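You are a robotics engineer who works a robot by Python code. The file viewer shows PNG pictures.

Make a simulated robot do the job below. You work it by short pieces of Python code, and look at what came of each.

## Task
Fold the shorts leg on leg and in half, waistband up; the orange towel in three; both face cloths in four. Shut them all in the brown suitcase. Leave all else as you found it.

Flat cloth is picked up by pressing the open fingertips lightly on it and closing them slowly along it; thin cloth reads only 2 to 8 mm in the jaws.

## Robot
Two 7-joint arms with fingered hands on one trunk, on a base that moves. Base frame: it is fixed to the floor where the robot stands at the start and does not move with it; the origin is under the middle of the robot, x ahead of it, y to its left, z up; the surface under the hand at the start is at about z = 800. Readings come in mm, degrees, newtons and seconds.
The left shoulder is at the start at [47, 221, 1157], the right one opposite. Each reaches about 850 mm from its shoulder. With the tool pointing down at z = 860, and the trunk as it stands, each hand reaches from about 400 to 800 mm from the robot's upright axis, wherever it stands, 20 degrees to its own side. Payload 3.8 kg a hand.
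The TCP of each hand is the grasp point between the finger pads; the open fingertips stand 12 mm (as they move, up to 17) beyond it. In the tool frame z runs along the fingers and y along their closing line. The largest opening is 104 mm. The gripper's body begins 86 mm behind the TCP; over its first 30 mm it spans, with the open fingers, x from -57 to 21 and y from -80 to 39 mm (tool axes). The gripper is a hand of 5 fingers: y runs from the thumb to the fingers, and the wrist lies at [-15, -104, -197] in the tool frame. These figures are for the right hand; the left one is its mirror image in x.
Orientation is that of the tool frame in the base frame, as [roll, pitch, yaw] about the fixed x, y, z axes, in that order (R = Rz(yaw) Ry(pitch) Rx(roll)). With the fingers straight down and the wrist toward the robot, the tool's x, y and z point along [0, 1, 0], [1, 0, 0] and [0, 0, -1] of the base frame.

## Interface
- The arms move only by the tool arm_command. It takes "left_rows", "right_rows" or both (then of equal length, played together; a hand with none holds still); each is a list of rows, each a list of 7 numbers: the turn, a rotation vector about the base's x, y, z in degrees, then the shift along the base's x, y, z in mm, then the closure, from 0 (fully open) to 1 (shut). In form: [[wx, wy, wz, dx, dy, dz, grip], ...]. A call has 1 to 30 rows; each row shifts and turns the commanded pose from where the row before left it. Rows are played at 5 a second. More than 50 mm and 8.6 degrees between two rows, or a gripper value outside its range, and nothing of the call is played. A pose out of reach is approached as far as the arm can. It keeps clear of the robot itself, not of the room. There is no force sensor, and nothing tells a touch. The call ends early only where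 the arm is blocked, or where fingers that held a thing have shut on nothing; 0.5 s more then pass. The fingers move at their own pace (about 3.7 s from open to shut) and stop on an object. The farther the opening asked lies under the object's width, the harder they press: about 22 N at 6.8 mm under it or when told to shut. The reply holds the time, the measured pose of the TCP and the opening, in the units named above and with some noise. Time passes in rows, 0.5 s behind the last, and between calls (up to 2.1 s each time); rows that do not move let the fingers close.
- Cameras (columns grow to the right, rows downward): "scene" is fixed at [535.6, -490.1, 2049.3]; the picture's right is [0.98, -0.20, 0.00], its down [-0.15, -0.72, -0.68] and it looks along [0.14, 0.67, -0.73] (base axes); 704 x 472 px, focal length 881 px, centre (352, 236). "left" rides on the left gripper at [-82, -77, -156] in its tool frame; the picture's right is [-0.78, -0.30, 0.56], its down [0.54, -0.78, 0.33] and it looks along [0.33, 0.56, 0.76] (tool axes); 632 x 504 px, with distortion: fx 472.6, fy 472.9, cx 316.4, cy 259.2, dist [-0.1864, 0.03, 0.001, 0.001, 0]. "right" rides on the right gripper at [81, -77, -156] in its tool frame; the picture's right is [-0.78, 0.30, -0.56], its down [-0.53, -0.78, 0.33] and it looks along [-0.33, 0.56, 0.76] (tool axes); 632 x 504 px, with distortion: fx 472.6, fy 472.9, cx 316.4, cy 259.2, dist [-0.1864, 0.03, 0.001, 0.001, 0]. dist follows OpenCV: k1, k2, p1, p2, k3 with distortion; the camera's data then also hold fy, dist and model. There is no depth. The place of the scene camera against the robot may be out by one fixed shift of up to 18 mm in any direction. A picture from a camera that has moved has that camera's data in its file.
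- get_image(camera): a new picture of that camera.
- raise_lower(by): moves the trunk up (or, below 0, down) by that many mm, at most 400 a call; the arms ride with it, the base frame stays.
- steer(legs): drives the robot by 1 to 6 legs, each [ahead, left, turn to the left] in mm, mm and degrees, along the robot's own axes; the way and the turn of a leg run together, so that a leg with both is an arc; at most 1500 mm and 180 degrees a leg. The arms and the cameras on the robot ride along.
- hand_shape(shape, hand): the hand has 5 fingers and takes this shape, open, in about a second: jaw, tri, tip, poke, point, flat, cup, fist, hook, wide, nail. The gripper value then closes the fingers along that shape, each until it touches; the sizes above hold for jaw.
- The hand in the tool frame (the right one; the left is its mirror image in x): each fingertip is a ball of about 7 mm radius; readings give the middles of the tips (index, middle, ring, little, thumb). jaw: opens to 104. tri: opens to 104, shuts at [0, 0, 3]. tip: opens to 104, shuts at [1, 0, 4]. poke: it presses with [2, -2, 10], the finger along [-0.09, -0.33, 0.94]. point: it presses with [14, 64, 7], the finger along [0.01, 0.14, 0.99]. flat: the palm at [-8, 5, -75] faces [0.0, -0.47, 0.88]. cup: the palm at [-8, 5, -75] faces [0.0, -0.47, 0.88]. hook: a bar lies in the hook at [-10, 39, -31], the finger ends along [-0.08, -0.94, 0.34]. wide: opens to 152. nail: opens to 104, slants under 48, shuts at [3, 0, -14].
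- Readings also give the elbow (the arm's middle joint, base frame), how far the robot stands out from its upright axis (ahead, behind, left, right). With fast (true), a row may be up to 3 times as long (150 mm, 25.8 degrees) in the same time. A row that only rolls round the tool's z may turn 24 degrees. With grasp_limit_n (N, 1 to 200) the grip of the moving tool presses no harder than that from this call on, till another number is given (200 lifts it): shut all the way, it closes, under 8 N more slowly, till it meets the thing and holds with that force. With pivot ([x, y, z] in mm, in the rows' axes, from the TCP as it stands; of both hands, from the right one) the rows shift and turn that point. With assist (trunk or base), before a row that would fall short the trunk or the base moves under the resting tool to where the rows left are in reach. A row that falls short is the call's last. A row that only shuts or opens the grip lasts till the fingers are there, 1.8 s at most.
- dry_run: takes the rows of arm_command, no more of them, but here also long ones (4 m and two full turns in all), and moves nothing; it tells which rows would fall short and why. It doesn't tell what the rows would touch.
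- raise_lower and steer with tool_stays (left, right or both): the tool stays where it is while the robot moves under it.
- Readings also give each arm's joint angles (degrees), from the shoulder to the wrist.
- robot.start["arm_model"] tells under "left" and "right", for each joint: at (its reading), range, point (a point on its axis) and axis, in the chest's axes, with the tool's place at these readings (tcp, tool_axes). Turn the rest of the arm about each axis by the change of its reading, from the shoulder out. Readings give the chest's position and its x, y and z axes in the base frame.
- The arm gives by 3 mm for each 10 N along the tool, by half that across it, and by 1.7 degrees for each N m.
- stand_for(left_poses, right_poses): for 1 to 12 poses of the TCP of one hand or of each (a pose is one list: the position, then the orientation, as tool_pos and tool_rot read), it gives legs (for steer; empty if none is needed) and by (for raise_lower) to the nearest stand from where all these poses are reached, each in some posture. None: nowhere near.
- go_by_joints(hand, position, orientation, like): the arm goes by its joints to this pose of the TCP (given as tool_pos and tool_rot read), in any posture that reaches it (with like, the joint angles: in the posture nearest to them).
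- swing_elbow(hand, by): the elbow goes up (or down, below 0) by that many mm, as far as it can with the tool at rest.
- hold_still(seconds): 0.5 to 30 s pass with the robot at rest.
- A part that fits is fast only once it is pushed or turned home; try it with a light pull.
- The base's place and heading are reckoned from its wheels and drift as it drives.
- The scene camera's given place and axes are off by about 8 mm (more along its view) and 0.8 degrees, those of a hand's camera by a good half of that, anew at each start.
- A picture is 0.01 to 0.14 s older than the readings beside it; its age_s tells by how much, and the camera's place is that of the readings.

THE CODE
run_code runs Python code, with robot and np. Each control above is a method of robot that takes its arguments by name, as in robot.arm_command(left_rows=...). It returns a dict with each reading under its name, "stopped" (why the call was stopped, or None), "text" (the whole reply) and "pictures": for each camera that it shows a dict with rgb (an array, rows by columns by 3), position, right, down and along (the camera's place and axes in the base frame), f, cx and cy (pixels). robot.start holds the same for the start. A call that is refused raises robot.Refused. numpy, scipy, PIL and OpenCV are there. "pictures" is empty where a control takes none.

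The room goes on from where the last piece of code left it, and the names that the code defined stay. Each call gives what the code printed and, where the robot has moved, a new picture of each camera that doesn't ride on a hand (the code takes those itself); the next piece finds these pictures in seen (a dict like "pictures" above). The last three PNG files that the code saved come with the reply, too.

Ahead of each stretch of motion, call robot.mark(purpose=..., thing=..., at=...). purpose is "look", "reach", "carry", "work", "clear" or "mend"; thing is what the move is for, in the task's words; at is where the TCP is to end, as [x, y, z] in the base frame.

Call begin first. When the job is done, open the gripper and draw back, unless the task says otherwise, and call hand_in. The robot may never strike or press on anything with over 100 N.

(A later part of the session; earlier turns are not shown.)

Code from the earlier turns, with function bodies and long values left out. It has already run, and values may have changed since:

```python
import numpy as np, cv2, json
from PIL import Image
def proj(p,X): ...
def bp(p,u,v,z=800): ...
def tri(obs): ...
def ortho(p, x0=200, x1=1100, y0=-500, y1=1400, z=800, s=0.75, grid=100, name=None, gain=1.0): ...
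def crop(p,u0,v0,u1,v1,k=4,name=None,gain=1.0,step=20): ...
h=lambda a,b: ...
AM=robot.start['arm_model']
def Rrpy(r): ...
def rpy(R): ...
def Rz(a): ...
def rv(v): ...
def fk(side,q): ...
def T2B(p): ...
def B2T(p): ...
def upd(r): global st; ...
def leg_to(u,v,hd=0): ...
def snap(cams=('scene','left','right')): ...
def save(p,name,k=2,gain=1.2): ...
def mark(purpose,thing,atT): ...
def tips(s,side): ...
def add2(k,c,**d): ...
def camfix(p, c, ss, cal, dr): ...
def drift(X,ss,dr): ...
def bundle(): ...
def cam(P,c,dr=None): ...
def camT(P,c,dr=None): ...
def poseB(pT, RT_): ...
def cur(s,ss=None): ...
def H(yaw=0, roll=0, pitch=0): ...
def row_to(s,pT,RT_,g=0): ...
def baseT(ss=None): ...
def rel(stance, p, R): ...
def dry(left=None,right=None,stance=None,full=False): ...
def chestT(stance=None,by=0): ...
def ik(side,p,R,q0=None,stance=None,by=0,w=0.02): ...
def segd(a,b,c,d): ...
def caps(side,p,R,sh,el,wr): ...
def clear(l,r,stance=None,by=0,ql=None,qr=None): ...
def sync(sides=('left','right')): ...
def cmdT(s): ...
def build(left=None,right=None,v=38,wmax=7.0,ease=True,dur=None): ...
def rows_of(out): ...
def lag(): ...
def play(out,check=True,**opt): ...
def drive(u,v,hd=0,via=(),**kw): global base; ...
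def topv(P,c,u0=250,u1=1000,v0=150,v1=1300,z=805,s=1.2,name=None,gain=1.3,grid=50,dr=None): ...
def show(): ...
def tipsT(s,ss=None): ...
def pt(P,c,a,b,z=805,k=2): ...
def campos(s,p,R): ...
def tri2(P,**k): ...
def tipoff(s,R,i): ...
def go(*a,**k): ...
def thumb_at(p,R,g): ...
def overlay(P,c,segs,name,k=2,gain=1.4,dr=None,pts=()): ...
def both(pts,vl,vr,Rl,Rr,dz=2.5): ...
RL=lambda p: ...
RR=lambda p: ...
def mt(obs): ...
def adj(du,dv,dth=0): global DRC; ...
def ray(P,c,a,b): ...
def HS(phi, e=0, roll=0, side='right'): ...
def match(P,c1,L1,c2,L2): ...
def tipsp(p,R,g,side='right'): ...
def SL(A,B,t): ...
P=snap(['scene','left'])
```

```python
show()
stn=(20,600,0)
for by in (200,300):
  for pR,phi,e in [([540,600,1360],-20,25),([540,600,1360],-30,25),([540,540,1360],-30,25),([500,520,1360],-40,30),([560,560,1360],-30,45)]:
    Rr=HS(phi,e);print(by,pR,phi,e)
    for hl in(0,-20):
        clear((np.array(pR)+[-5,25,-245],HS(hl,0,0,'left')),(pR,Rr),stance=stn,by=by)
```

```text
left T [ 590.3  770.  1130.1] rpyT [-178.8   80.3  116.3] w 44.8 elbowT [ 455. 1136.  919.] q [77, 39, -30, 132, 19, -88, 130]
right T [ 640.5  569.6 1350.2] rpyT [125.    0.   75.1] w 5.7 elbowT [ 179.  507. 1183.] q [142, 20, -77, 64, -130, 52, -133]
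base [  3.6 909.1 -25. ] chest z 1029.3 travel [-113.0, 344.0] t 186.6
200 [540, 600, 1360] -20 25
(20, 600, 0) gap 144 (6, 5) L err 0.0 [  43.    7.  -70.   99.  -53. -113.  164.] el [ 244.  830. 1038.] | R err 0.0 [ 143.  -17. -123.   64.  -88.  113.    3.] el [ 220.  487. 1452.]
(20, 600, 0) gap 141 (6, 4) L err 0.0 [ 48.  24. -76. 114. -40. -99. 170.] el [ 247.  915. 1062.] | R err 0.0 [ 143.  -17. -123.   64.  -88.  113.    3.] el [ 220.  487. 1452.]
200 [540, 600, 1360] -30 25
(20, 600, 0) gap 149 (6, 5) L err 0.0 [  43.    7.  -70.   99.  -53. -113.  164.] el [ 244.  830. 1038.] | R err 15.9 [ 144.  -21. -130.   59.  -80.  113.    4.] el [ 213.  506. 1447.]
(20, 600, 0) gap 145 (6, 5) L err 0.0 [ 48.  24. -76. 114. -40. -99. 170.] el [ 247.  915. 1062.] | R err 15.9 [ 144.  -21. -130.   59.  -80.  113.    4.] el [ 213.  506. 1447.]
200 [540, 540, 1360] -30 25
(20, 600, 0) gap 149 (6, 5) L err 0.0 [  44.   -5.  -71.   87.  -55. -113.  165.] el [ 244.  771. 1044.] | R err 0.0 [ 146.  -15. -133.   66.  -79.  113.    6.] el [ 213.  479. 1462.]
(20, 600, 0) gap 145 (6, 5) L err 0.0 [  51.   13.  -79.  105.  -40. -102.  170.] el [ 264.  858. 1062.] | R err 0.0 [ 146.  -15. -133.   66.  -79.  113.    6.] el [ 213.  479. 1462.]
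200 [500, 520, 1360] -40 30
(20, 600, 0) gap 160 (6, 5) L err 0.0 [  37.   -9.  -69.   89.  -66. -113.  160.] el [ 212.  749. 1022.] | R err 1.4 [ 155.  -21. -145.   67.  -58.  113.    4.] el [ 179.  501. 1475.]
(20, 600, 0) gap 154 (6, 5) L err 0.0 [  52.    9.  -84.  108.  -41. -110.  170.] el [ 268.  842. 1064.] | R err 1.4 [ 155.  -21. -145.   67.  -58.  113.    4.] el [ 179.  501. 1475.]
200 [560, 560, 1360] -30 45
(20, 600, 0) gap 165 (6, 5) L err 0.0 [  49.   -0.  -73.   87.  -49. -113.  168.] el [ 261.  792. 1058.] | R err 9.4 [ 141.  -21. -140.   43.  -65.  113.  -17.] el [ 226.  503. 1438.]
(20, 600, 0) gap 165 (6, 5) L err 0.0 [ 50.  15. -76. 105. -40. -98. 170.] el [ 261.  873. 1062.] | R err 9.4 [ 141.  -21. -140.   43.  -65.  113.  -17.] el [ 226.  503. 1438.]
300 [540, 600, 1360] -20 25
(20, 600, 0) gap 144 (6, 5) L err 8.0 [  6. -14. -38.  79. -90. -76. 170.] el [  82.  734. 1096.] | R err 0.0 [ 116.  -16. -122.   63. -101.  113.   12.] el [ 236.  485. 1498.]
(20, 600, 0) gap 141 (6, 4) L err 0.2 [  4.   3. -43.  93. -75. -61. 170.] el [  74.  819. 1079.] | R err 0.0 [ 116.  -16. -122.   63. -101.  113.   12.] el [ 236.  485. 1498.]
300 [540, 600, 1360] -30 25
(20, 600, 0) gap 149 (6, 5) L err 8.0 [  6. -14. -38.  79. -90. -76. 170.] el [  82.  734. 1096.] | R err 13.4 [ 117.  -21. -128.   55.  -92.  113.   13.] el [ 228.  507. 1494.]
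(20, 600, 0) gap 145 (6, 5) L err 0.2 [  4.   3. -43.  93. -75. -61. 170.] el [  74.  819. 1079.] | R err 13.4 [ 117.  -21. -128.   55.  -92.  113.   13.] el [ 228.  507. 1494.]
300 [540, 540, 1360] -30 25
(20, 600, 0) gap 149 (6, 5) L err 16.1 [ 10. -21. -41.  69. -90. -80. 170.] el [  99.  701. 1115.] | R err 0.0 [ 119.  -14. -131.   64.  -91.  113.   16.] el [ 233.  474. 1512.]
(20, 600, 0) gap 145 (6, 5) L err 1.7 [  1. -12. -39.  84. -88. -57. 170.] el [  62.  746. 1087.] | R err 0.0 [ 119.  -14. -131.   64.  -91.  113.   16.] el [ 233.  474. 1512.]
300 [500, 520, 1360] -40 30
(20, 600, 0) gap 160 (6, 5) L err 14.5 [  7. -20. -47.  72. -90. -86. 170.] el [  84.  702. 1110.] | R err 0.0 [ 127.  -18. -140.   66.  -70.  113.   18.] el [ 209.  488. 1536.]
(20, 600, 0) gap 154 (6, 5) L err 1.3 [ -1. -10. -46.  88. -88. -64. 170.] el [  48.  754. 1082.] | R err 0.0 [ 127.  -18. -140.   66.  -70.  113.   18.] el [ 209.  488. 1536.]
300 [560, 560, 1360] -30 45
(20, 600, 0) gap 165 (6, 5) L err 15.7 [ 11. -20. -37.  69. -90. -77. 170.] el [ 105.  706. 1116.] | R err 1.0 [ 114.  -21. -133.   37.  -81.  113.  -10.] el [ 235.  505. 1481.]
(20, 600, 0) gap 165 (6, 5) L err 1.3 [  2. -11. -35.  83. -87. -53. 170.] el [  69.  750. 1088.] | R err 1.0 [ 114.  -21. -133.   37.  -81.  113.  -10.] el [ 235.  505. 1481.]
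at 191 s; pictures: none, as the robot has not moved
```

```python
for by in (0,120,200):
  q0=None
  for pR,a in [([620,570,1350],(-5,30,-60)),([600,570,1350],(5,25,-25)),([580,570,1350],(15,20,10)),([570,570,1350],(20,20,40)),([570,570,1350],(20,20,70)),([570,570,1350],(20,15,90))]:
    R=HS(*a);q0,e,s_,el,wr=ik('right',pR,R,q0=q0,by=by);b=R[:,0]+R[:,2]
    print(by,a,q0.round(),round(e,1),'el',el.round(),'b head',np.degrees(np.arctan2(b[1],b[0])).round(),'elev',np.degrees(np.arcsin(b[2]/1.414)).round())
```

```text
0 (-5, 30, -60) [ 139.   23.  -74.   73. -141.   63. -101.] 0.0 el [ 175.  492. 1171.] b head 33.0 elev -3.0
0 (5, 25, -25) [ 138.   21.  -68.   73. -139.   77.  -75.] 0.0 el [ 181.  497. 1170.] b head 23.0 elev 16.0
0 (15, 20, 10) [ 138.   18.  -59.   66. -129.   89.  -57.] 0.0 el [ 187.  509. 1176.] b head 7.0 elev 24.0
0 (20, 20, 40) [ 143.    9.  -52.   44. -120.  100.  -47.] 0.0 el [ 195.  553. 1203.] b head -8.0 elev 15.0
0 (20, 20, 70) [ 153.   -3.  -46.   11. -116.  102.  -37.] 13.6 el [ 185.  622. 1239.] b head -22.0 elev -1.0
0 (20, 15, 90) [ 151.   -0.  -39.   11. -111.  103.  -21.] 17.4 el [ 185.  606. 1236.] b head -26.0 elev -11.0
120 (-5, 30, -60) [ 115.   29.  -78.   85. -156.   59.  -87.] 0.0 el [ 139.  476. 1241.] b head 33.0 elev -3.0
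120 (5, 25, -25) [ 111.   28.  -70.   87. -152.   73.  -64.] 0.0 el [ 147.  478. 1229.] b head 23.0 elev 16.0
120 (15, 20, 10) [ 109.   26.  -59.   84. -138.   84.  -48.] 0.0 el [ 153.  482. 1224.] b head 7.0 elev 24.0
120 (20, 20, 40) [ 111.   20.  -51.   72. -126.   95.  -37.] 0.0 el [ 169.  504. 1238.] b head -8.0 elev 15.0
120 (20, 20, 70) [ 116.   12.  -44.   51. -118.  103.  -24.] 0.0 el [ 185.  540. 1265.] b head -22.0 elev -1.0
120 (20, 15, 90) [ 114.   11.  -38.   46. -112.  103.  -11.] 0.0 el [ 187.  541. 1261.] b head -26.0 elev -11.0
200 (-5, 30, -60) [ 117.   28. -105.   85. -162.   51.  -61.] 0.1 el [ 104.  495. 1356.] b head 33.0 elev -3.0
200 (5, 25, -25) [ 113.   30.  -97.   89. -152.   62.  -43.] 0.0 el [ 101.  486. 1343.] b head 23.0 elev 16.0
200 (15, 20, 10) [ 110.   33.  -87.   89. -133.   67.  -32.] 0.0 el [  94.  477. 1334.] b head 7.0 elev 24.0
200 (20, 20, 40) [ 109.   30.  -78.   79. -112.   75.  -28.] 0.0 el [ 105.  485. 1334.] b head -8.0 elev 15.0
200 (20, 20, 70) [108.  23. -71.  62. -98.  85. -18.] 0.0 el [ 129.  510. 1339.] b head -22.0 elev -1.0
200 (20, 15, 90) [105.  23. -65.  57. -89.  85.  -8.] 0.0 el [ 132.  508. 1328.] b head -26.0 elev -11.0
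at 191 s; pictures: none, as the robot has not moved
```

```python
Rw=[([620,570,1355],HS(0,40,-48),1),([595,570,1360],HS(14,40,-5),1),([580,570,1360],HS(20,34,32),1)]
q0=None
for w in Rw:
    q0,e,*_=ik('right',w[0],w[1],q0=q0,by=160);print(q0.round(),round(e,1))
for h_ in(-30,-50,-70):
    q,e,*_=ik('left',[575,620,1115],HS(h_,10,0,'left'),by=160);print(h_,q.round(),round(e,1))
mark('reach','orange towel',[575,620,1115])
r=upd(robot.raise_lower(by=160,tool_stays='both'));sync();show();print(r['stopped'])
print(dry(right=Rw))
```

```text
[ 114.   26.  -82.   78. -142.   61.  -87.] 0.0
[ 115.   21.  -74.   70. -128.   79.  -70.] 0.0
[ 115.   16.  -67.   59. -118.   92.  -50.] 0.0
-30 [  69.   -1.  -71.   77.  -24. -104.  165.] 0.0
-50 [ 63.  13. -66.  95. -21. -86. 157.] 0.0
-70 [ 55.  23. -57. 102. -12. -61. 146.] 0.0
left T [ 591.1  770.  1128.1] rpyT [-178.9   79.9  115.8] w 44.8 elbowT [ 354. 1210. 1040.] q [44, 46, -42, 124, -4, -62, 144]
right T [ 640.2  568.7 1348.4] rpyT [125.   -0.   74.9] w 5.7 elbowT [ 129.  487. 1293.] q [116, 28, -89, 79, -153, 44, -107]
base [  3.6 909.1 -25. ] chest z 1199.6 travel [-273.0, 184.0] t 193.7
None
every row is in reach
at 194 s; pictures: scene
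```

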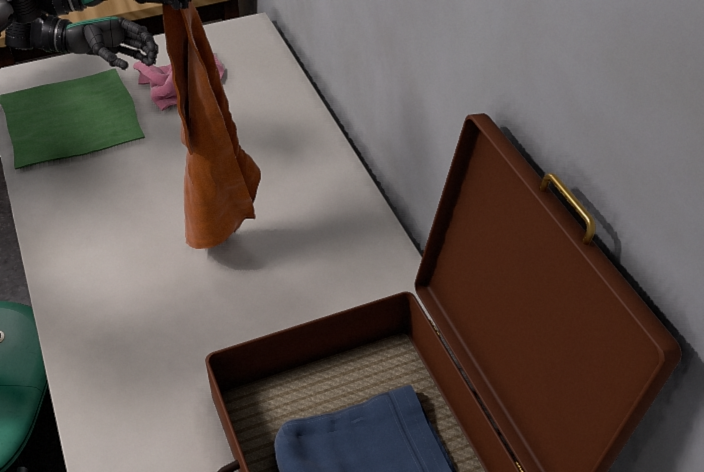

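```python
go(right=Rw,v=25,wmax=6.5)
```

```text
ok lag {'left': [-0.2, 0.1, 1.6], 'right': [-0.2, 1.0, 1.4]} w 44.8 4.6 t 198.6
at 199 s; pictures: scene
```

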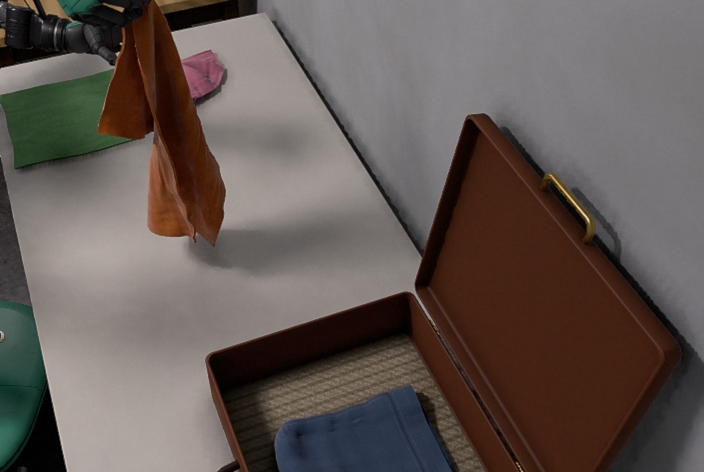

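```python
P=snap(['scene','left','right'])
crop(P['scene'],40,0,260,280,4,'c.png',1.5);save(P['left'],'l.png');save(P['right'],'r.png');show()
```

```text
left T [ 591.   770.1 1129.7] rpyT [-179.5   79.9  115.2] w 44.8 elbowT [ 354. 1210. 1041.] q [44, 46, -42, 125, -3, -62, 144]
right T [ 579.8  571.  1361.4] rpyT [-142.2  -44.8  -28.1] w 4.6 elbowT [ 163.  535. 1311.] q [116, 16, -65, 59, -120, 94, -50]
base [  3.6 909.1 -25. ] chest z 1199.6 travel [-273.0, 184.0] t 198.6
at 199 s; pictures: c.png, l.png, r.png
```

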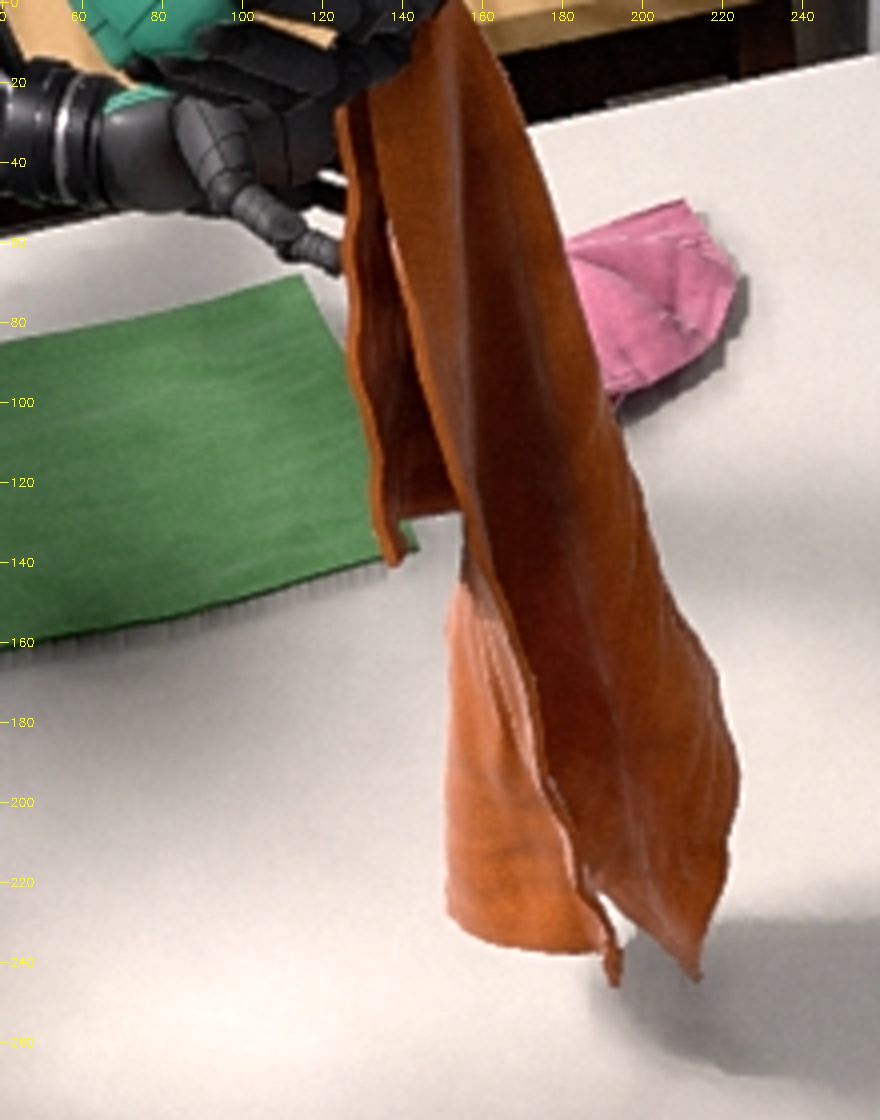

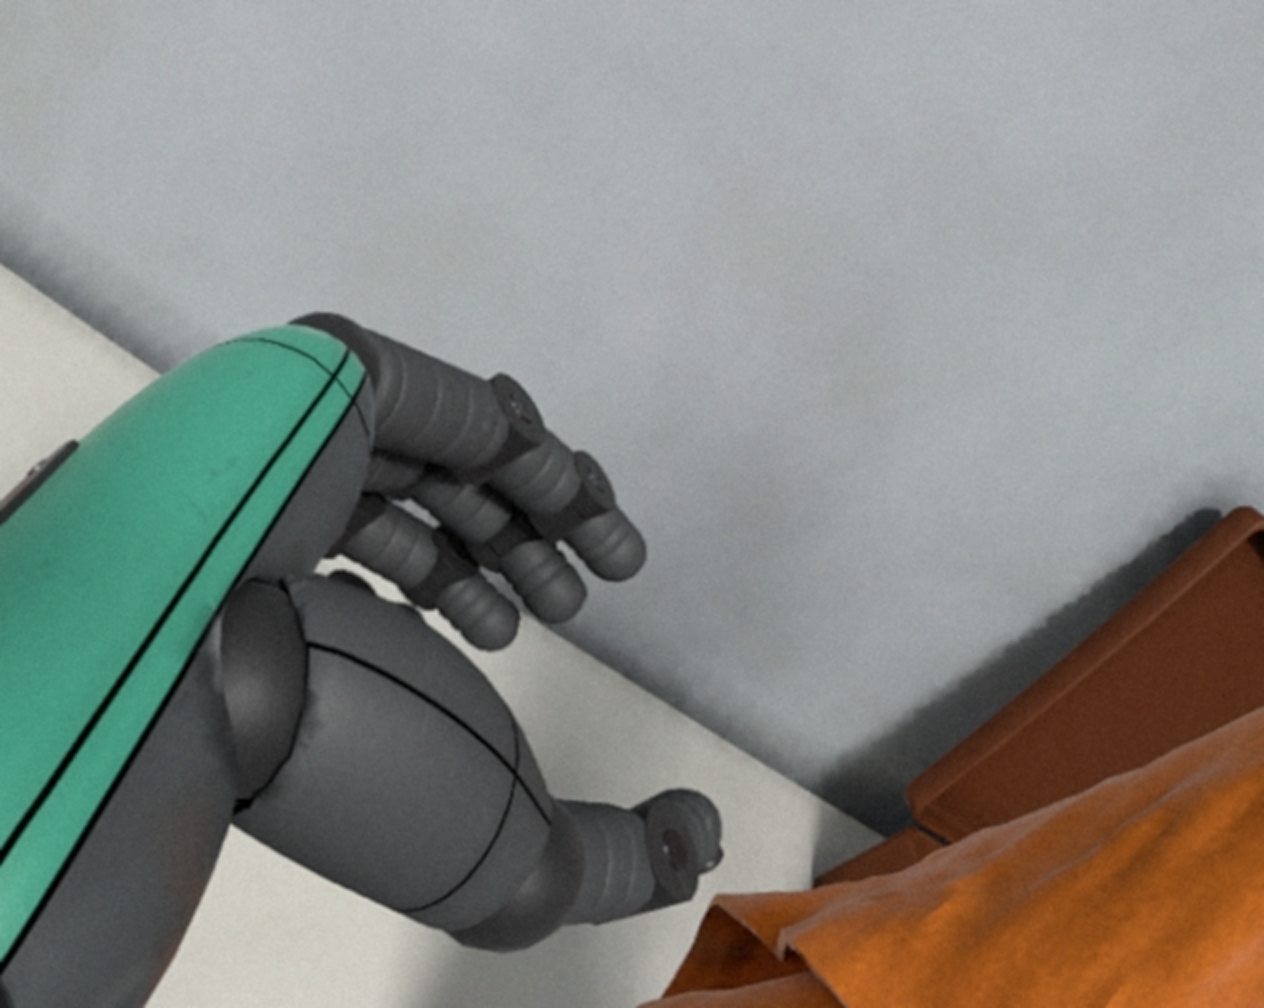

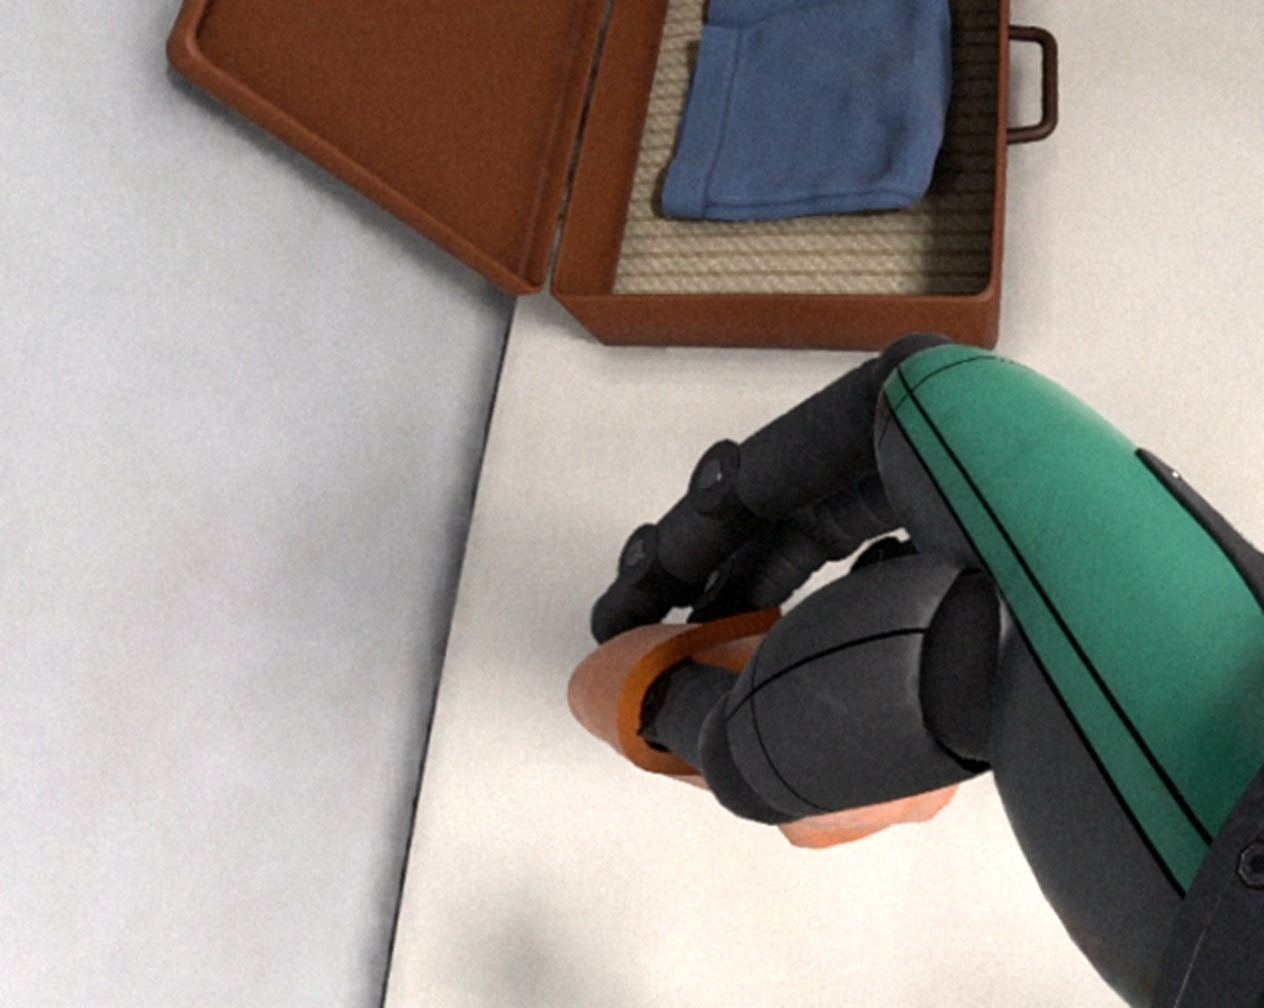

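```python
ims=[]
for i in range(5):
    upd(robot.hold_still(seconds=0.8));P=snap(['scene']);ims.append(P['scene']['rgb'][0:280,70:250])
Image.fromarray(np.clip(cv2.resize(np.hstack(ims),None,fx=2,fy=2,interpolation=cv2.INTER_CUBIC)*1.5,0,255).astype(np.uint8)).save('c.png')
P=snap(['scene','left']);save(P['left'],'l.png')
```

```text
at 206 s; pictures: scene, c.png, l.png
```

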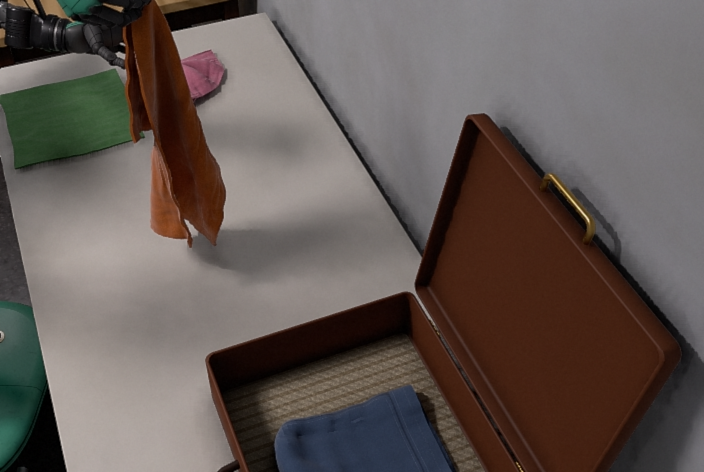

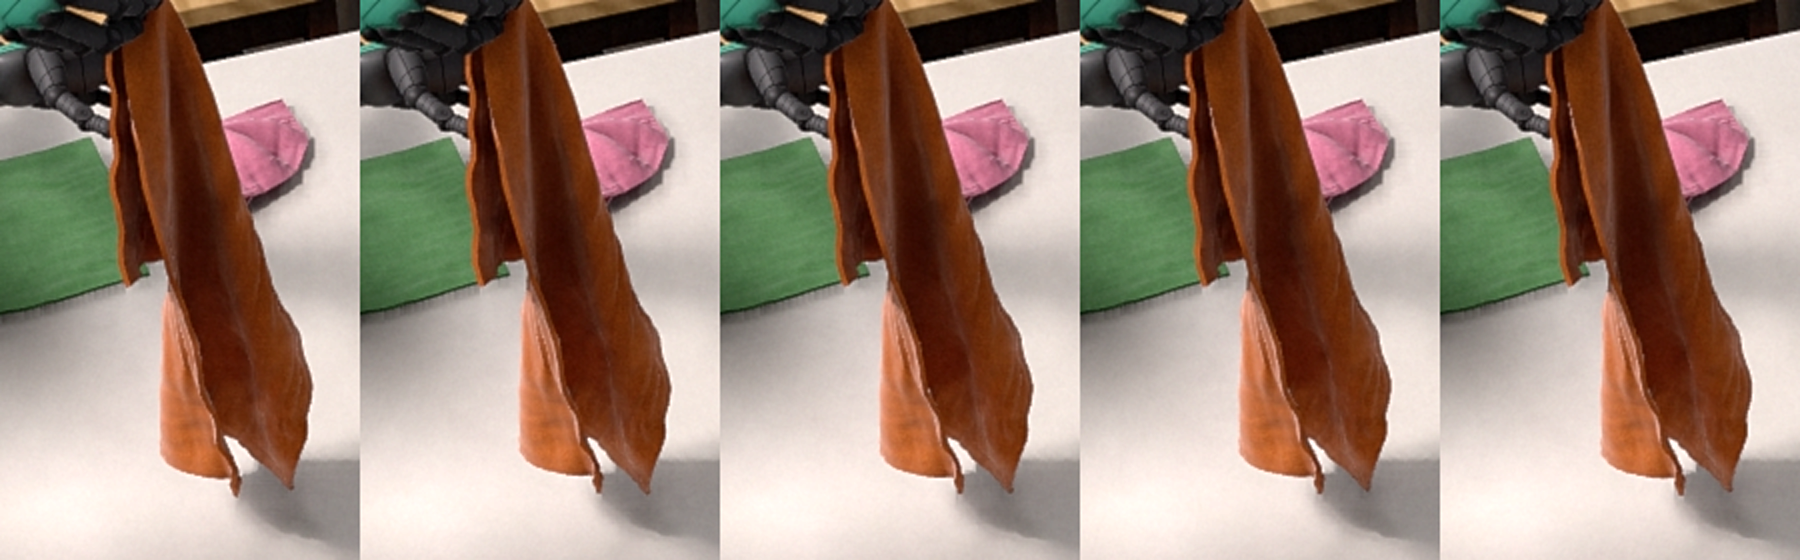

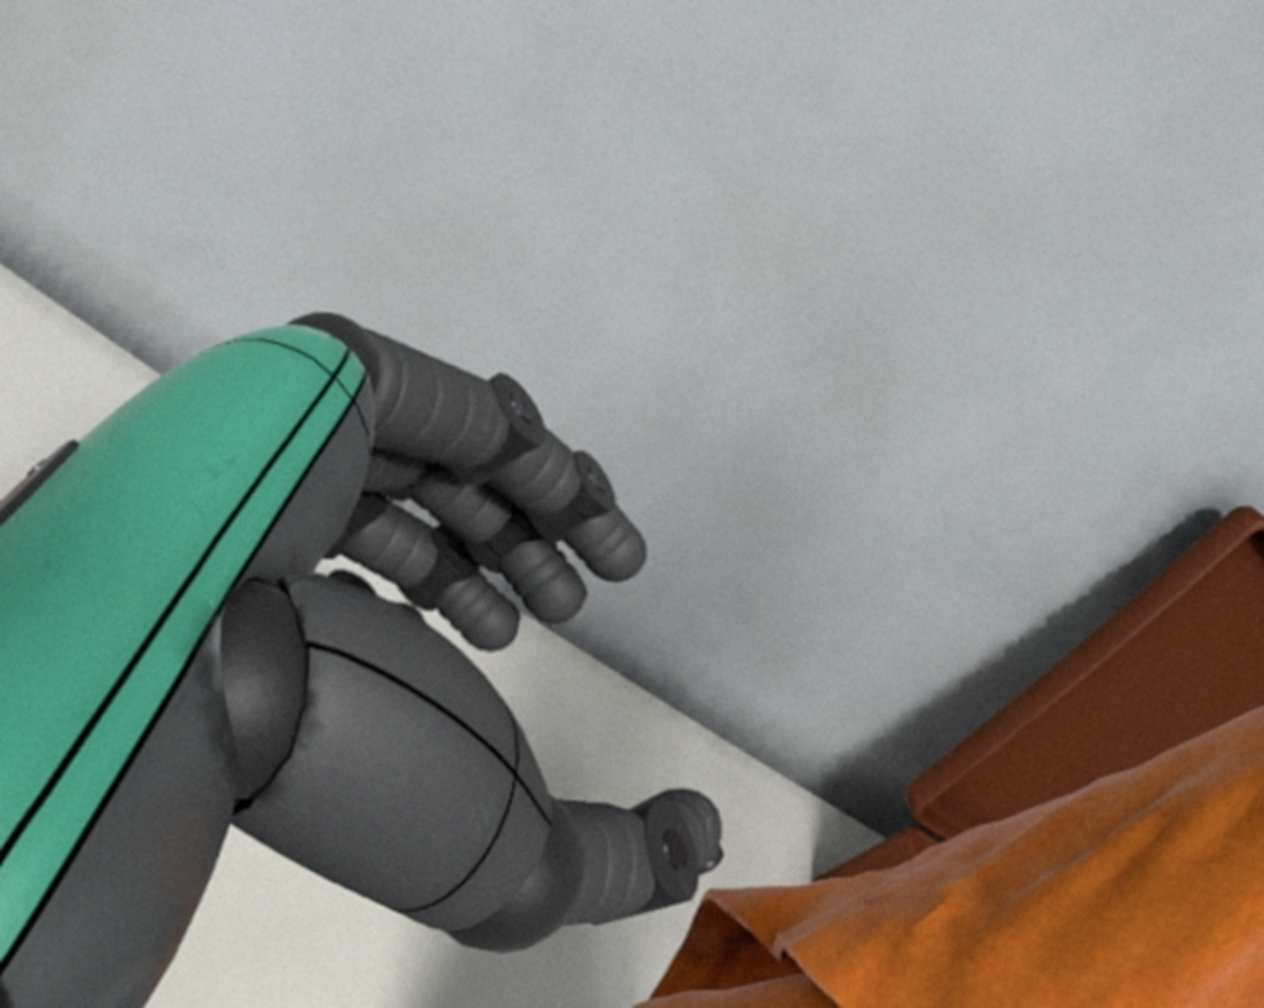

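```python
crop(P['scene'],110,90,180,160,12,'c.png',1.8)
pr=cur('right')[0]
for z in (1080,1095,1110,1125):
    X=pt(P,'scene',271,284,z);print(X,np.linalg.norm(X-pr).round(), pt(P,'scene',275,263,z),pt(P,'scene',305,259,z))
rg=np.array(AM['left']['range'])
for hd_ in (-30,-20,-10,0,10):
  out=[]
  for e in (0,20,35):
    for ro in (0,25,45):
        R=HS(hd_,e,ro,'left');q,er,s_,el,wr=ik('left',[560,565,1125],R)
        out.append((round(er,1),e,ro,q.round().astype(int).tolist()))
  print(hd_,[o for o in out if o[0]<1])
print(HS(0,0,25,'left').round(2))
```

```text
[ 537.2  599.4 1080. ] 286.0 [ 546.7  625.3 1080. ] [ 571.5  621.  1080. ]
[ 535.4  581.  1095. ] 270.0 [ 544.7  606.4 1095. ] [ 569.1  602.2 1095. ]
[ 533.6  562.5 1110. ] 256.0 [ 542.7  587.5 1110. ] [ 566.8  583.4 1110. ]
[ 531.7  544.  1125. ] 243.0 [ 540.8  568.6 1125. ] [ 564.4  564.6 1125. ]
-30 [(np.float64(0.0), 0, 0, [66, -15, -66, 60, -42, -97, 170]), (np.float64(0.0), 0, 25, [66, -10, -74, 61, -50, -94, 155]), (np.float64(0.0), 0, 45, [66, -5, -79, 64, -57, -90, 143]), (np.float64(0.0), 20, 0, [72, -16, -60, 61, -26, -103, 153]), (np.float64(0.0), 20, 25, [70, -10, -68, 68, -33, -97, 136]), (np.float64(0.0), 20, 45, [69, -3, -73, 75, -38, -91, 123]), (np.float64(0.0), 35, 0, [79, -20, -56, 53, -15, -106, 144]), (np.float64(0.0), 35, 25, [75, -11, -64, 66, -19, -101, 125]), (np.float64(0.0), 35, 45, [74, -4, -69, 76, -21, -94, 112])]
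-20 [(np.float64(0.1), 0, 25, [71, -21, -75, 43, -47, -101, 159]), (np.float64(0.0), 0, 45, [69, -14, -81, 50, -54, -98, 143]), (np.float64(0.0), 20, 25, [74, -19, -69, 52, -34, -103, 140]), (np.float64(0.0), 20, 45, [72, -11, -74, 63, -39, -98, 124]), (np.float64(0.0), 35, 25, [79, -20, -64, 50, -22, -105, 130]), (np.float64(0.0), 35, 45, [76, -12, -70, 64, -24, -101, 115])]
-10 [(np.float64(0.2), 20, 45, [80, -21, -83, 44, -25, -105, 132]), (np.float64(0.1), 35, 45, [83, -21, -75, 46, -17, -105, 122])]
0 []
10 []
[[ 0.    0.    1.  ]
 [ 0.42  0.91  0.  ]
 [-0.91  0.42  0.  ]]
at 206 s; pictures: c.png
```

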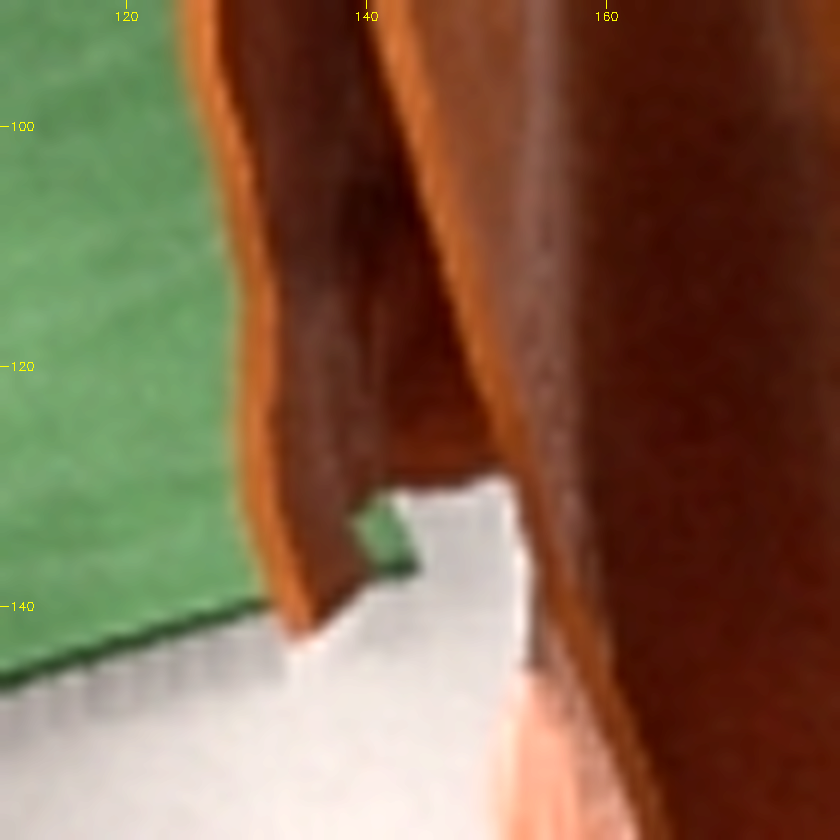

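```python
RA=HS(-20,20,35,'left')
Lw=[([520,710,1145],SL(cmdT('left')[1],RA,0.5),0.5),([488,603,1150],RA,0.48)]
print(dry(left=Lw+[([552,573,1130],RA,0.48)]))
for w in Lw: clear(w[:2],cmdT('right'))
go(left=Lw,v=28)
P=snap(['scene','left'])
crop(P['scene'],60,60,200,180,7,'c.png',1.8);save(P['left'],'l.png',gain=1.3);show()
```

```text
every row is in reach
None gap 178 (6, 2) L err 0.0 [  56.   21.  -61.  120.  -27. -101.  130.] el [ 374. 1072. 1031.] | R err 0.0 [ 116.   16.  -65.   59. -120.   93.  -50.] el [ 163.  534. 1310.]
None gap 65 (3, 1) L err 0.0 [  66.  -10.  -70.   81.  -45. -113.  120.] el [ 326.  915. 1068.] | R err 0.0 [ 116.   16.  -65.   59. -120.   93.  -50.] el [ 163.  534. 1310.]
ok lag {'left': [-0.9, -0.6, 1.6], 'right': [-0.4, 0.8, 1.3]} w 53.2 1.1 t 207.9
left T [ 487.1  602.4 1151.6] rpyT [122.3  50.3  96.2] w 53.2 elbowT [ 334.  915. 1083.] q [70, -10, -73, 80, -40, -115, 123]
right T [ 579.6  570.8 1361.3] rpyT [-141.7  -44.8  -28.4] w 1.1 elbowT [ 162.  534. 1311.] q [116, 16, -65, 59, -120, 93, -50]
base [  3.6 909.1 -25. ] chest z 1201.2 travel [-273.0, 184.0] t 207.9
at 208 s; pictures: scene, c.png, l.png
```

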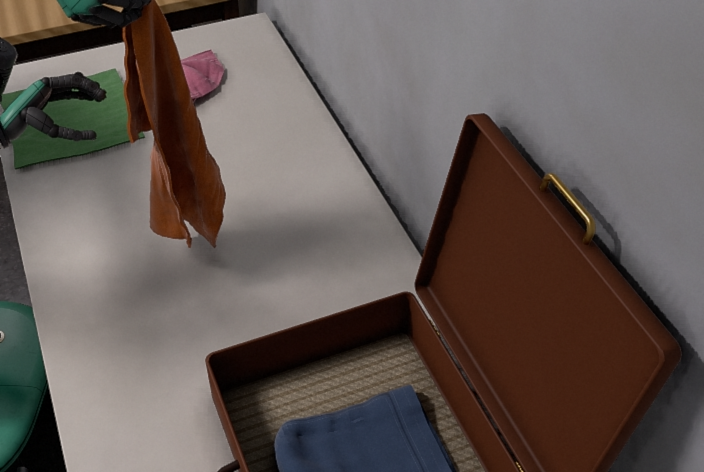

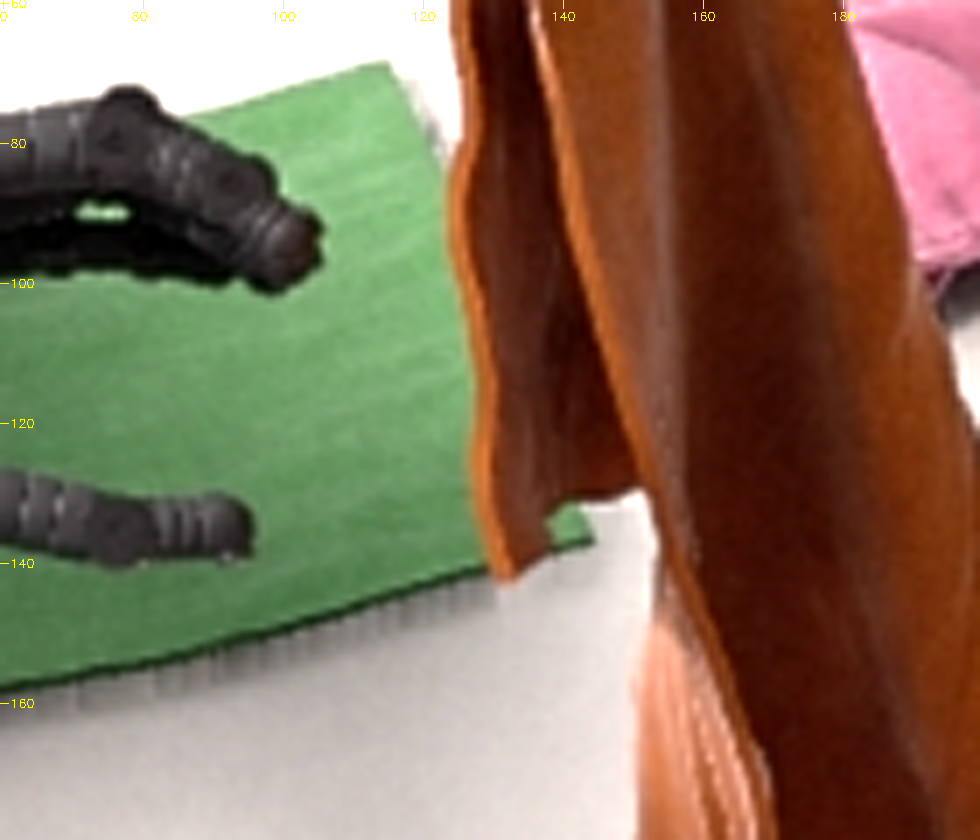

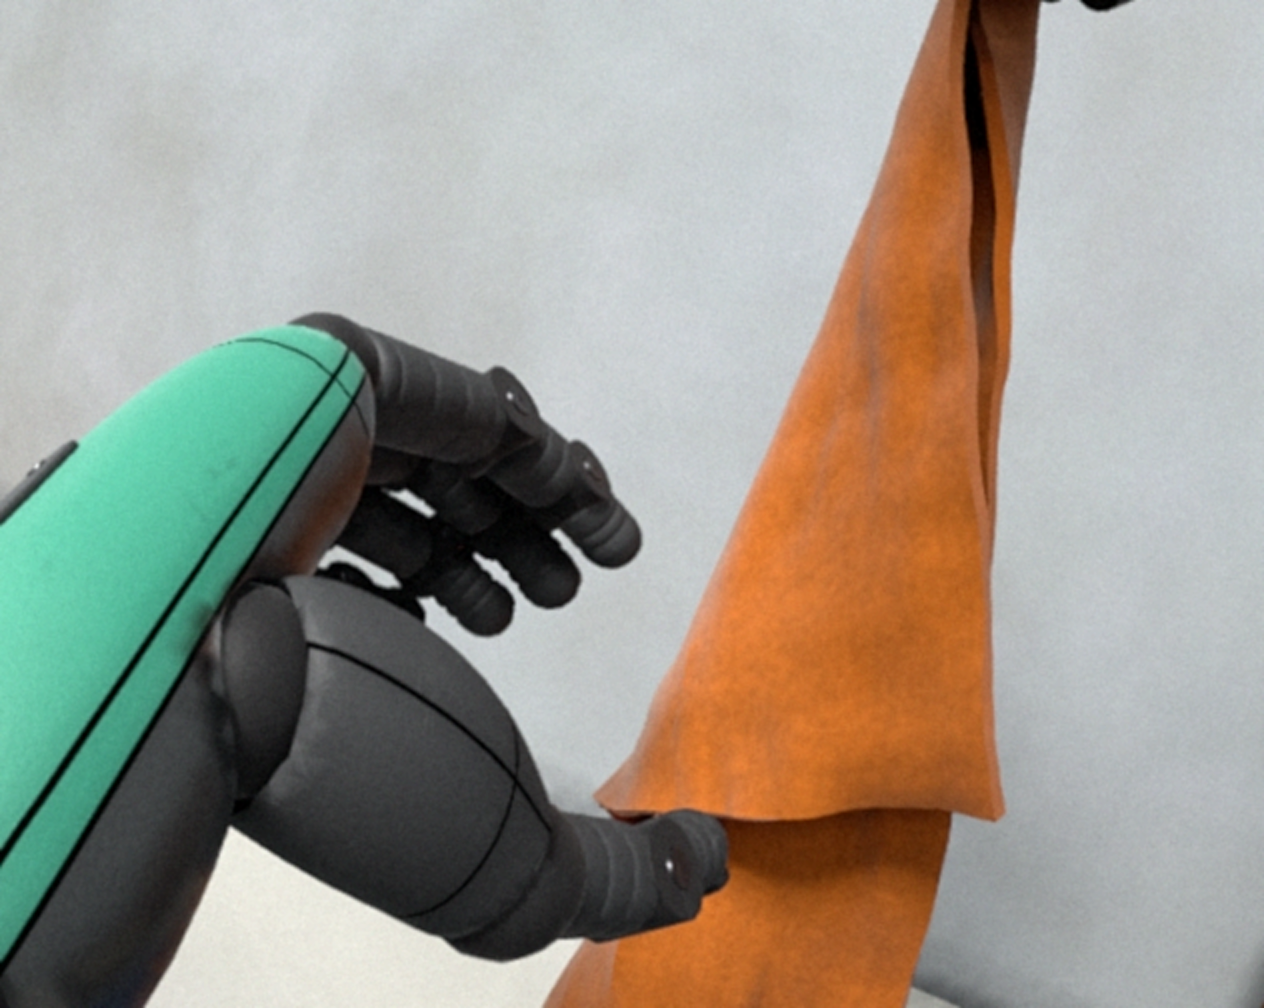

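```python
P=snap(['scene','left','right'])
save(P['right'],'r.png');save(P['left'],'l.png',gain=1.3);crop(P['scene'],110,90,180,160,12,'c.png',1.8)
EA=match(P,'left',[(499.5,409),(497,370),(494,290),(486,180)],'scene',[(132,142.5),(129.5,135),(128.5,125),(129,115),(127,100),(124.5,88),(126.5,75),(125,55),(124,30)])
EB=match(P,'left',[(499.5,409),(475,406),(450,404),(425,405),(400,409),(360,410),(330,406),(300,400)],'scene',[(132,142.5),(138,138),(137.5,134),(141,131.5),(152,130),(170,128)])
EC=match(P,'left',[(503,170),(497,260)],'scene',[(133,40),(136,62),(142,95),(150,125)])
```

```text
(499.5, 409) [131.2 140. ] [ 524.5  527.1 1144. ] 0.1
(497, 370) [128.9 129.2] [ 525.3  534.3 1160. ] 0.4
(494, 290) [128.  107.5] [ 532.2  547.  1191.2] 0.4
(486, 180) [126.3  76.1] [ 541.4  565.2 1235.4] 0.1
(499.5, 409) [134.8 140.4] [ 529.7  526.6 1141.8] 0.1
(475, 406) [137.5 138.4] [ 535.5  536.8 1136.3] 0.1
(450, 404) [137.8 136.3] [ 537.8  547.8 1131.4] 0.1
(425, 405) [137.6 135. ] [ 539.1  558.8 1125.3] 0.1
(400, 409) [137.6 134.5] [ 540.3  569.8 1117.5] 0.1
(360, 410) [139.5 132.5] [ 546.2  590.  1104.4] 0.1
(330, 406) [152.8 129.9] [ 571.1  613.1 1084.7] 0.0
(300, 400) [170. 128.] [ 605.1  643.6 1057.6] 3.9
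(503, 170) [137.8  71.6] [ 558.9  560.3 1242.6] 0.5
(497, 260) [142.7  97.5] [ 557.5  550.2 1201. ] 0.1
at 209 s; pictures: r.png, l.png, c.png
```

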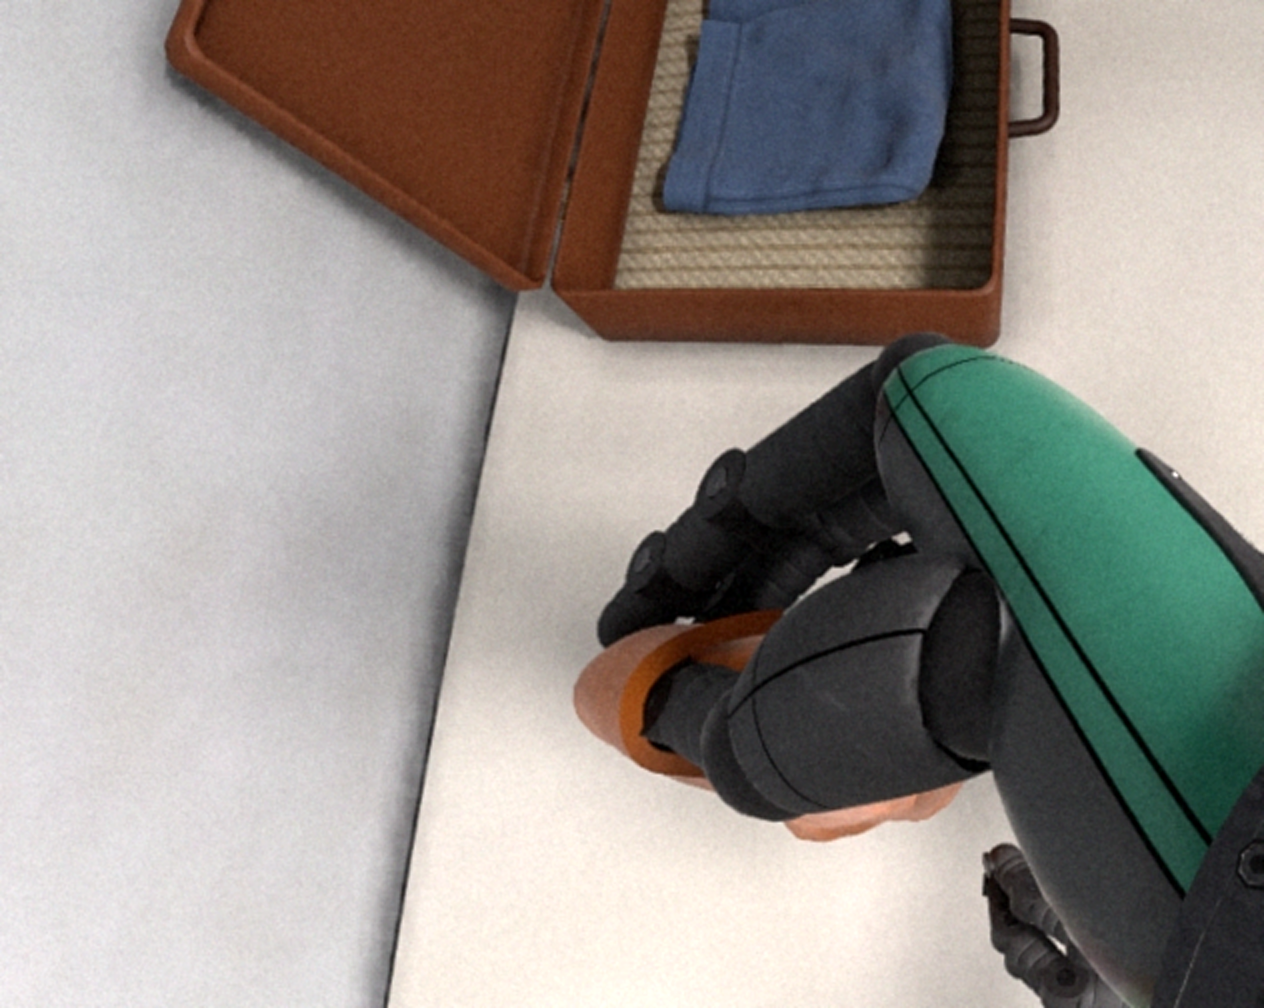

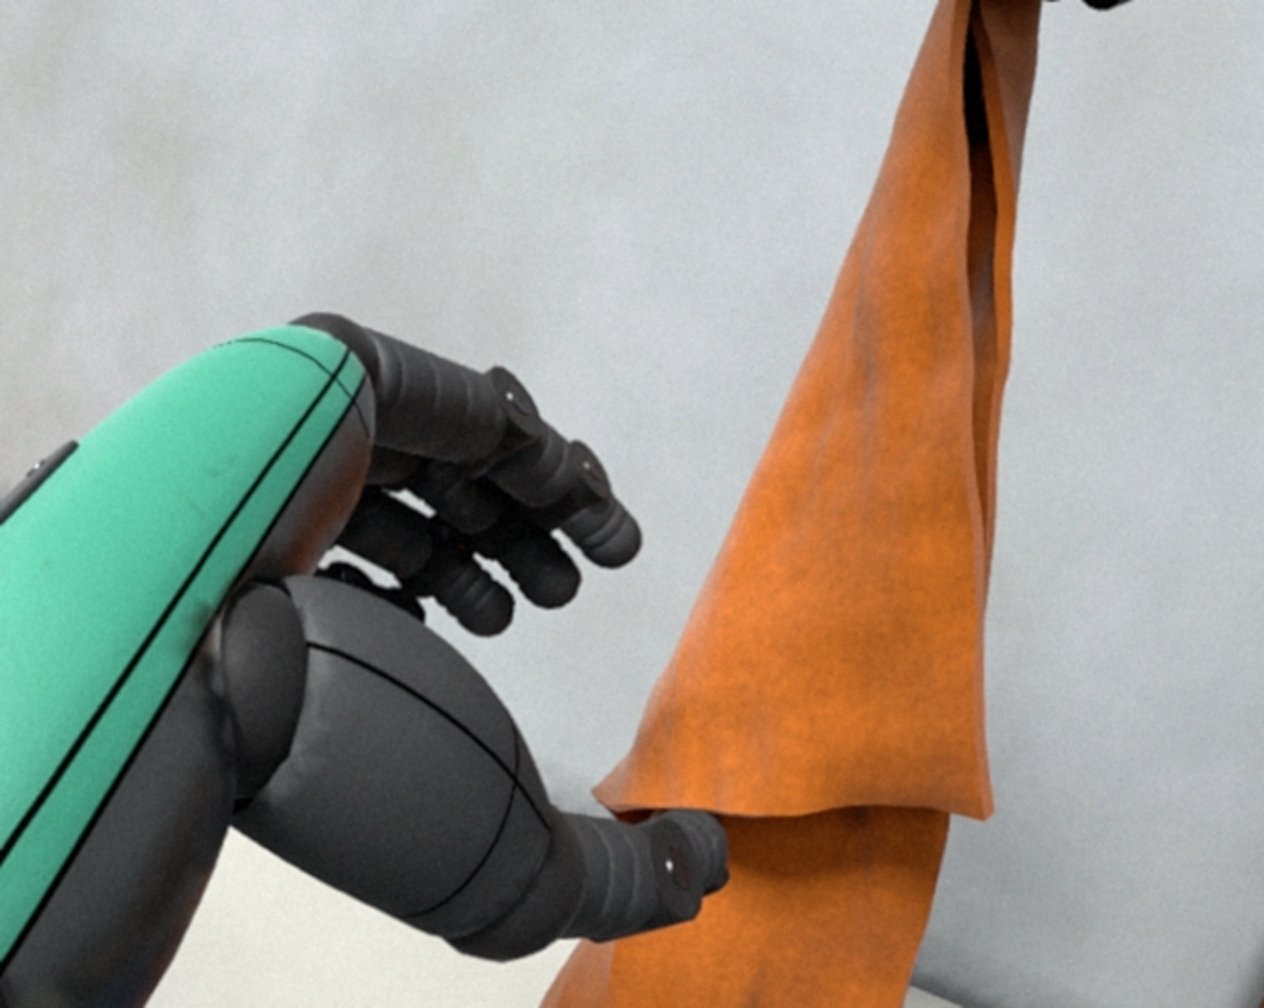

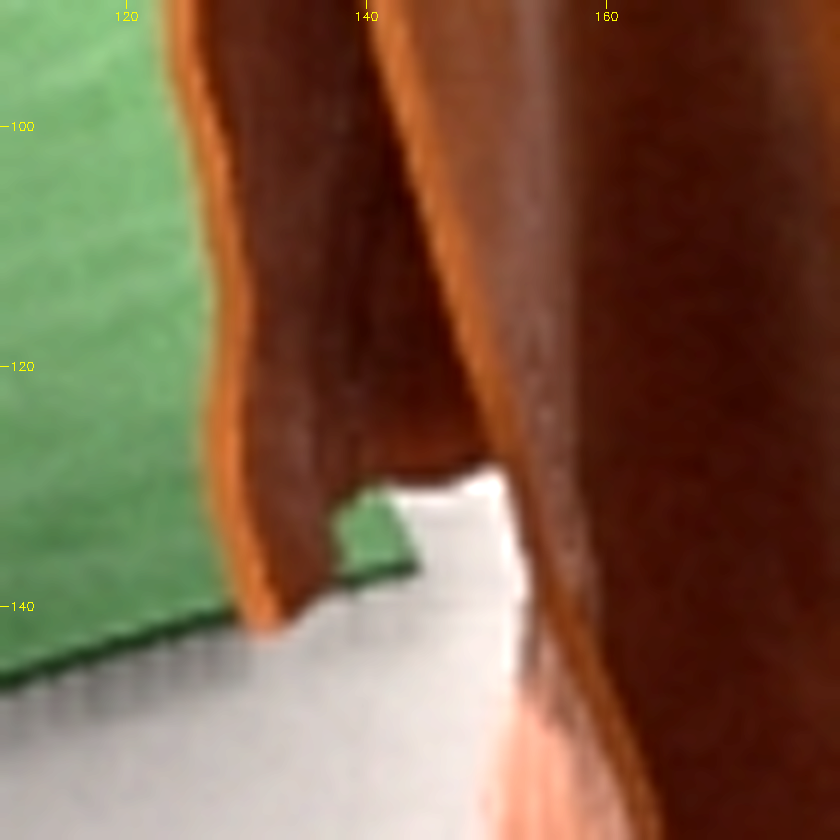

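```python
def okq(side,q,m=4):
    rg=np.array(AM[side]['range']);return (q>rg[:,0]+m-0.2).all() and (q<rg[:,1]-m+0.2).all()
res=[]
for u_ in (500,560,620):
  for v_ in (520,580,640,700):
    pR=np.array([u_,v_,1360.]);q0=None;best=None
    for phi in range(30,-41,-5):
        q,e,*_=ik('right',pR,HS(phi,34,32),q0=q0)
        if e>1 or q[3]<25: break
        q0=q;best=phi
    if best is None: continue
    pL=pR+Rz(best-20)@np.array([-42,-22,-205.]);q0=None;bl=None
    for h_ in range(-45,41,5):
        q,e,*_=ik('left',pL,HS(h_,20,30,'left'),q0=q0)
        if e>1: 
            if bl is not None: break
            continue
        q0=q;bl=h_
    print(u_,v_,'phi',best,'left',bl,'mis',None if bl is None else best+52-bl)
```

```text
500 520 phi -40 left -25 mis 37
500 580 phi -40 left -20 mis 32
500 640 phi -40 left -10 mis 22
500 700 phi -35 left 0 mis 17
560 520 phi -25 left -25 mis 52
560 580 phi -25 left -15 mis 42
560 640 phi -20 left -5 mis 37
560 700 phi -20 left 5 mis 27
620 520 phi 5 left -30 mis 87
620 580 phi 0 left -15 mis 67
620 640 phi 5 left -5 mis 62
620 700 phi 5 left 5 mis 52
at 209 s; pictures: none, as the robot has not moved
```

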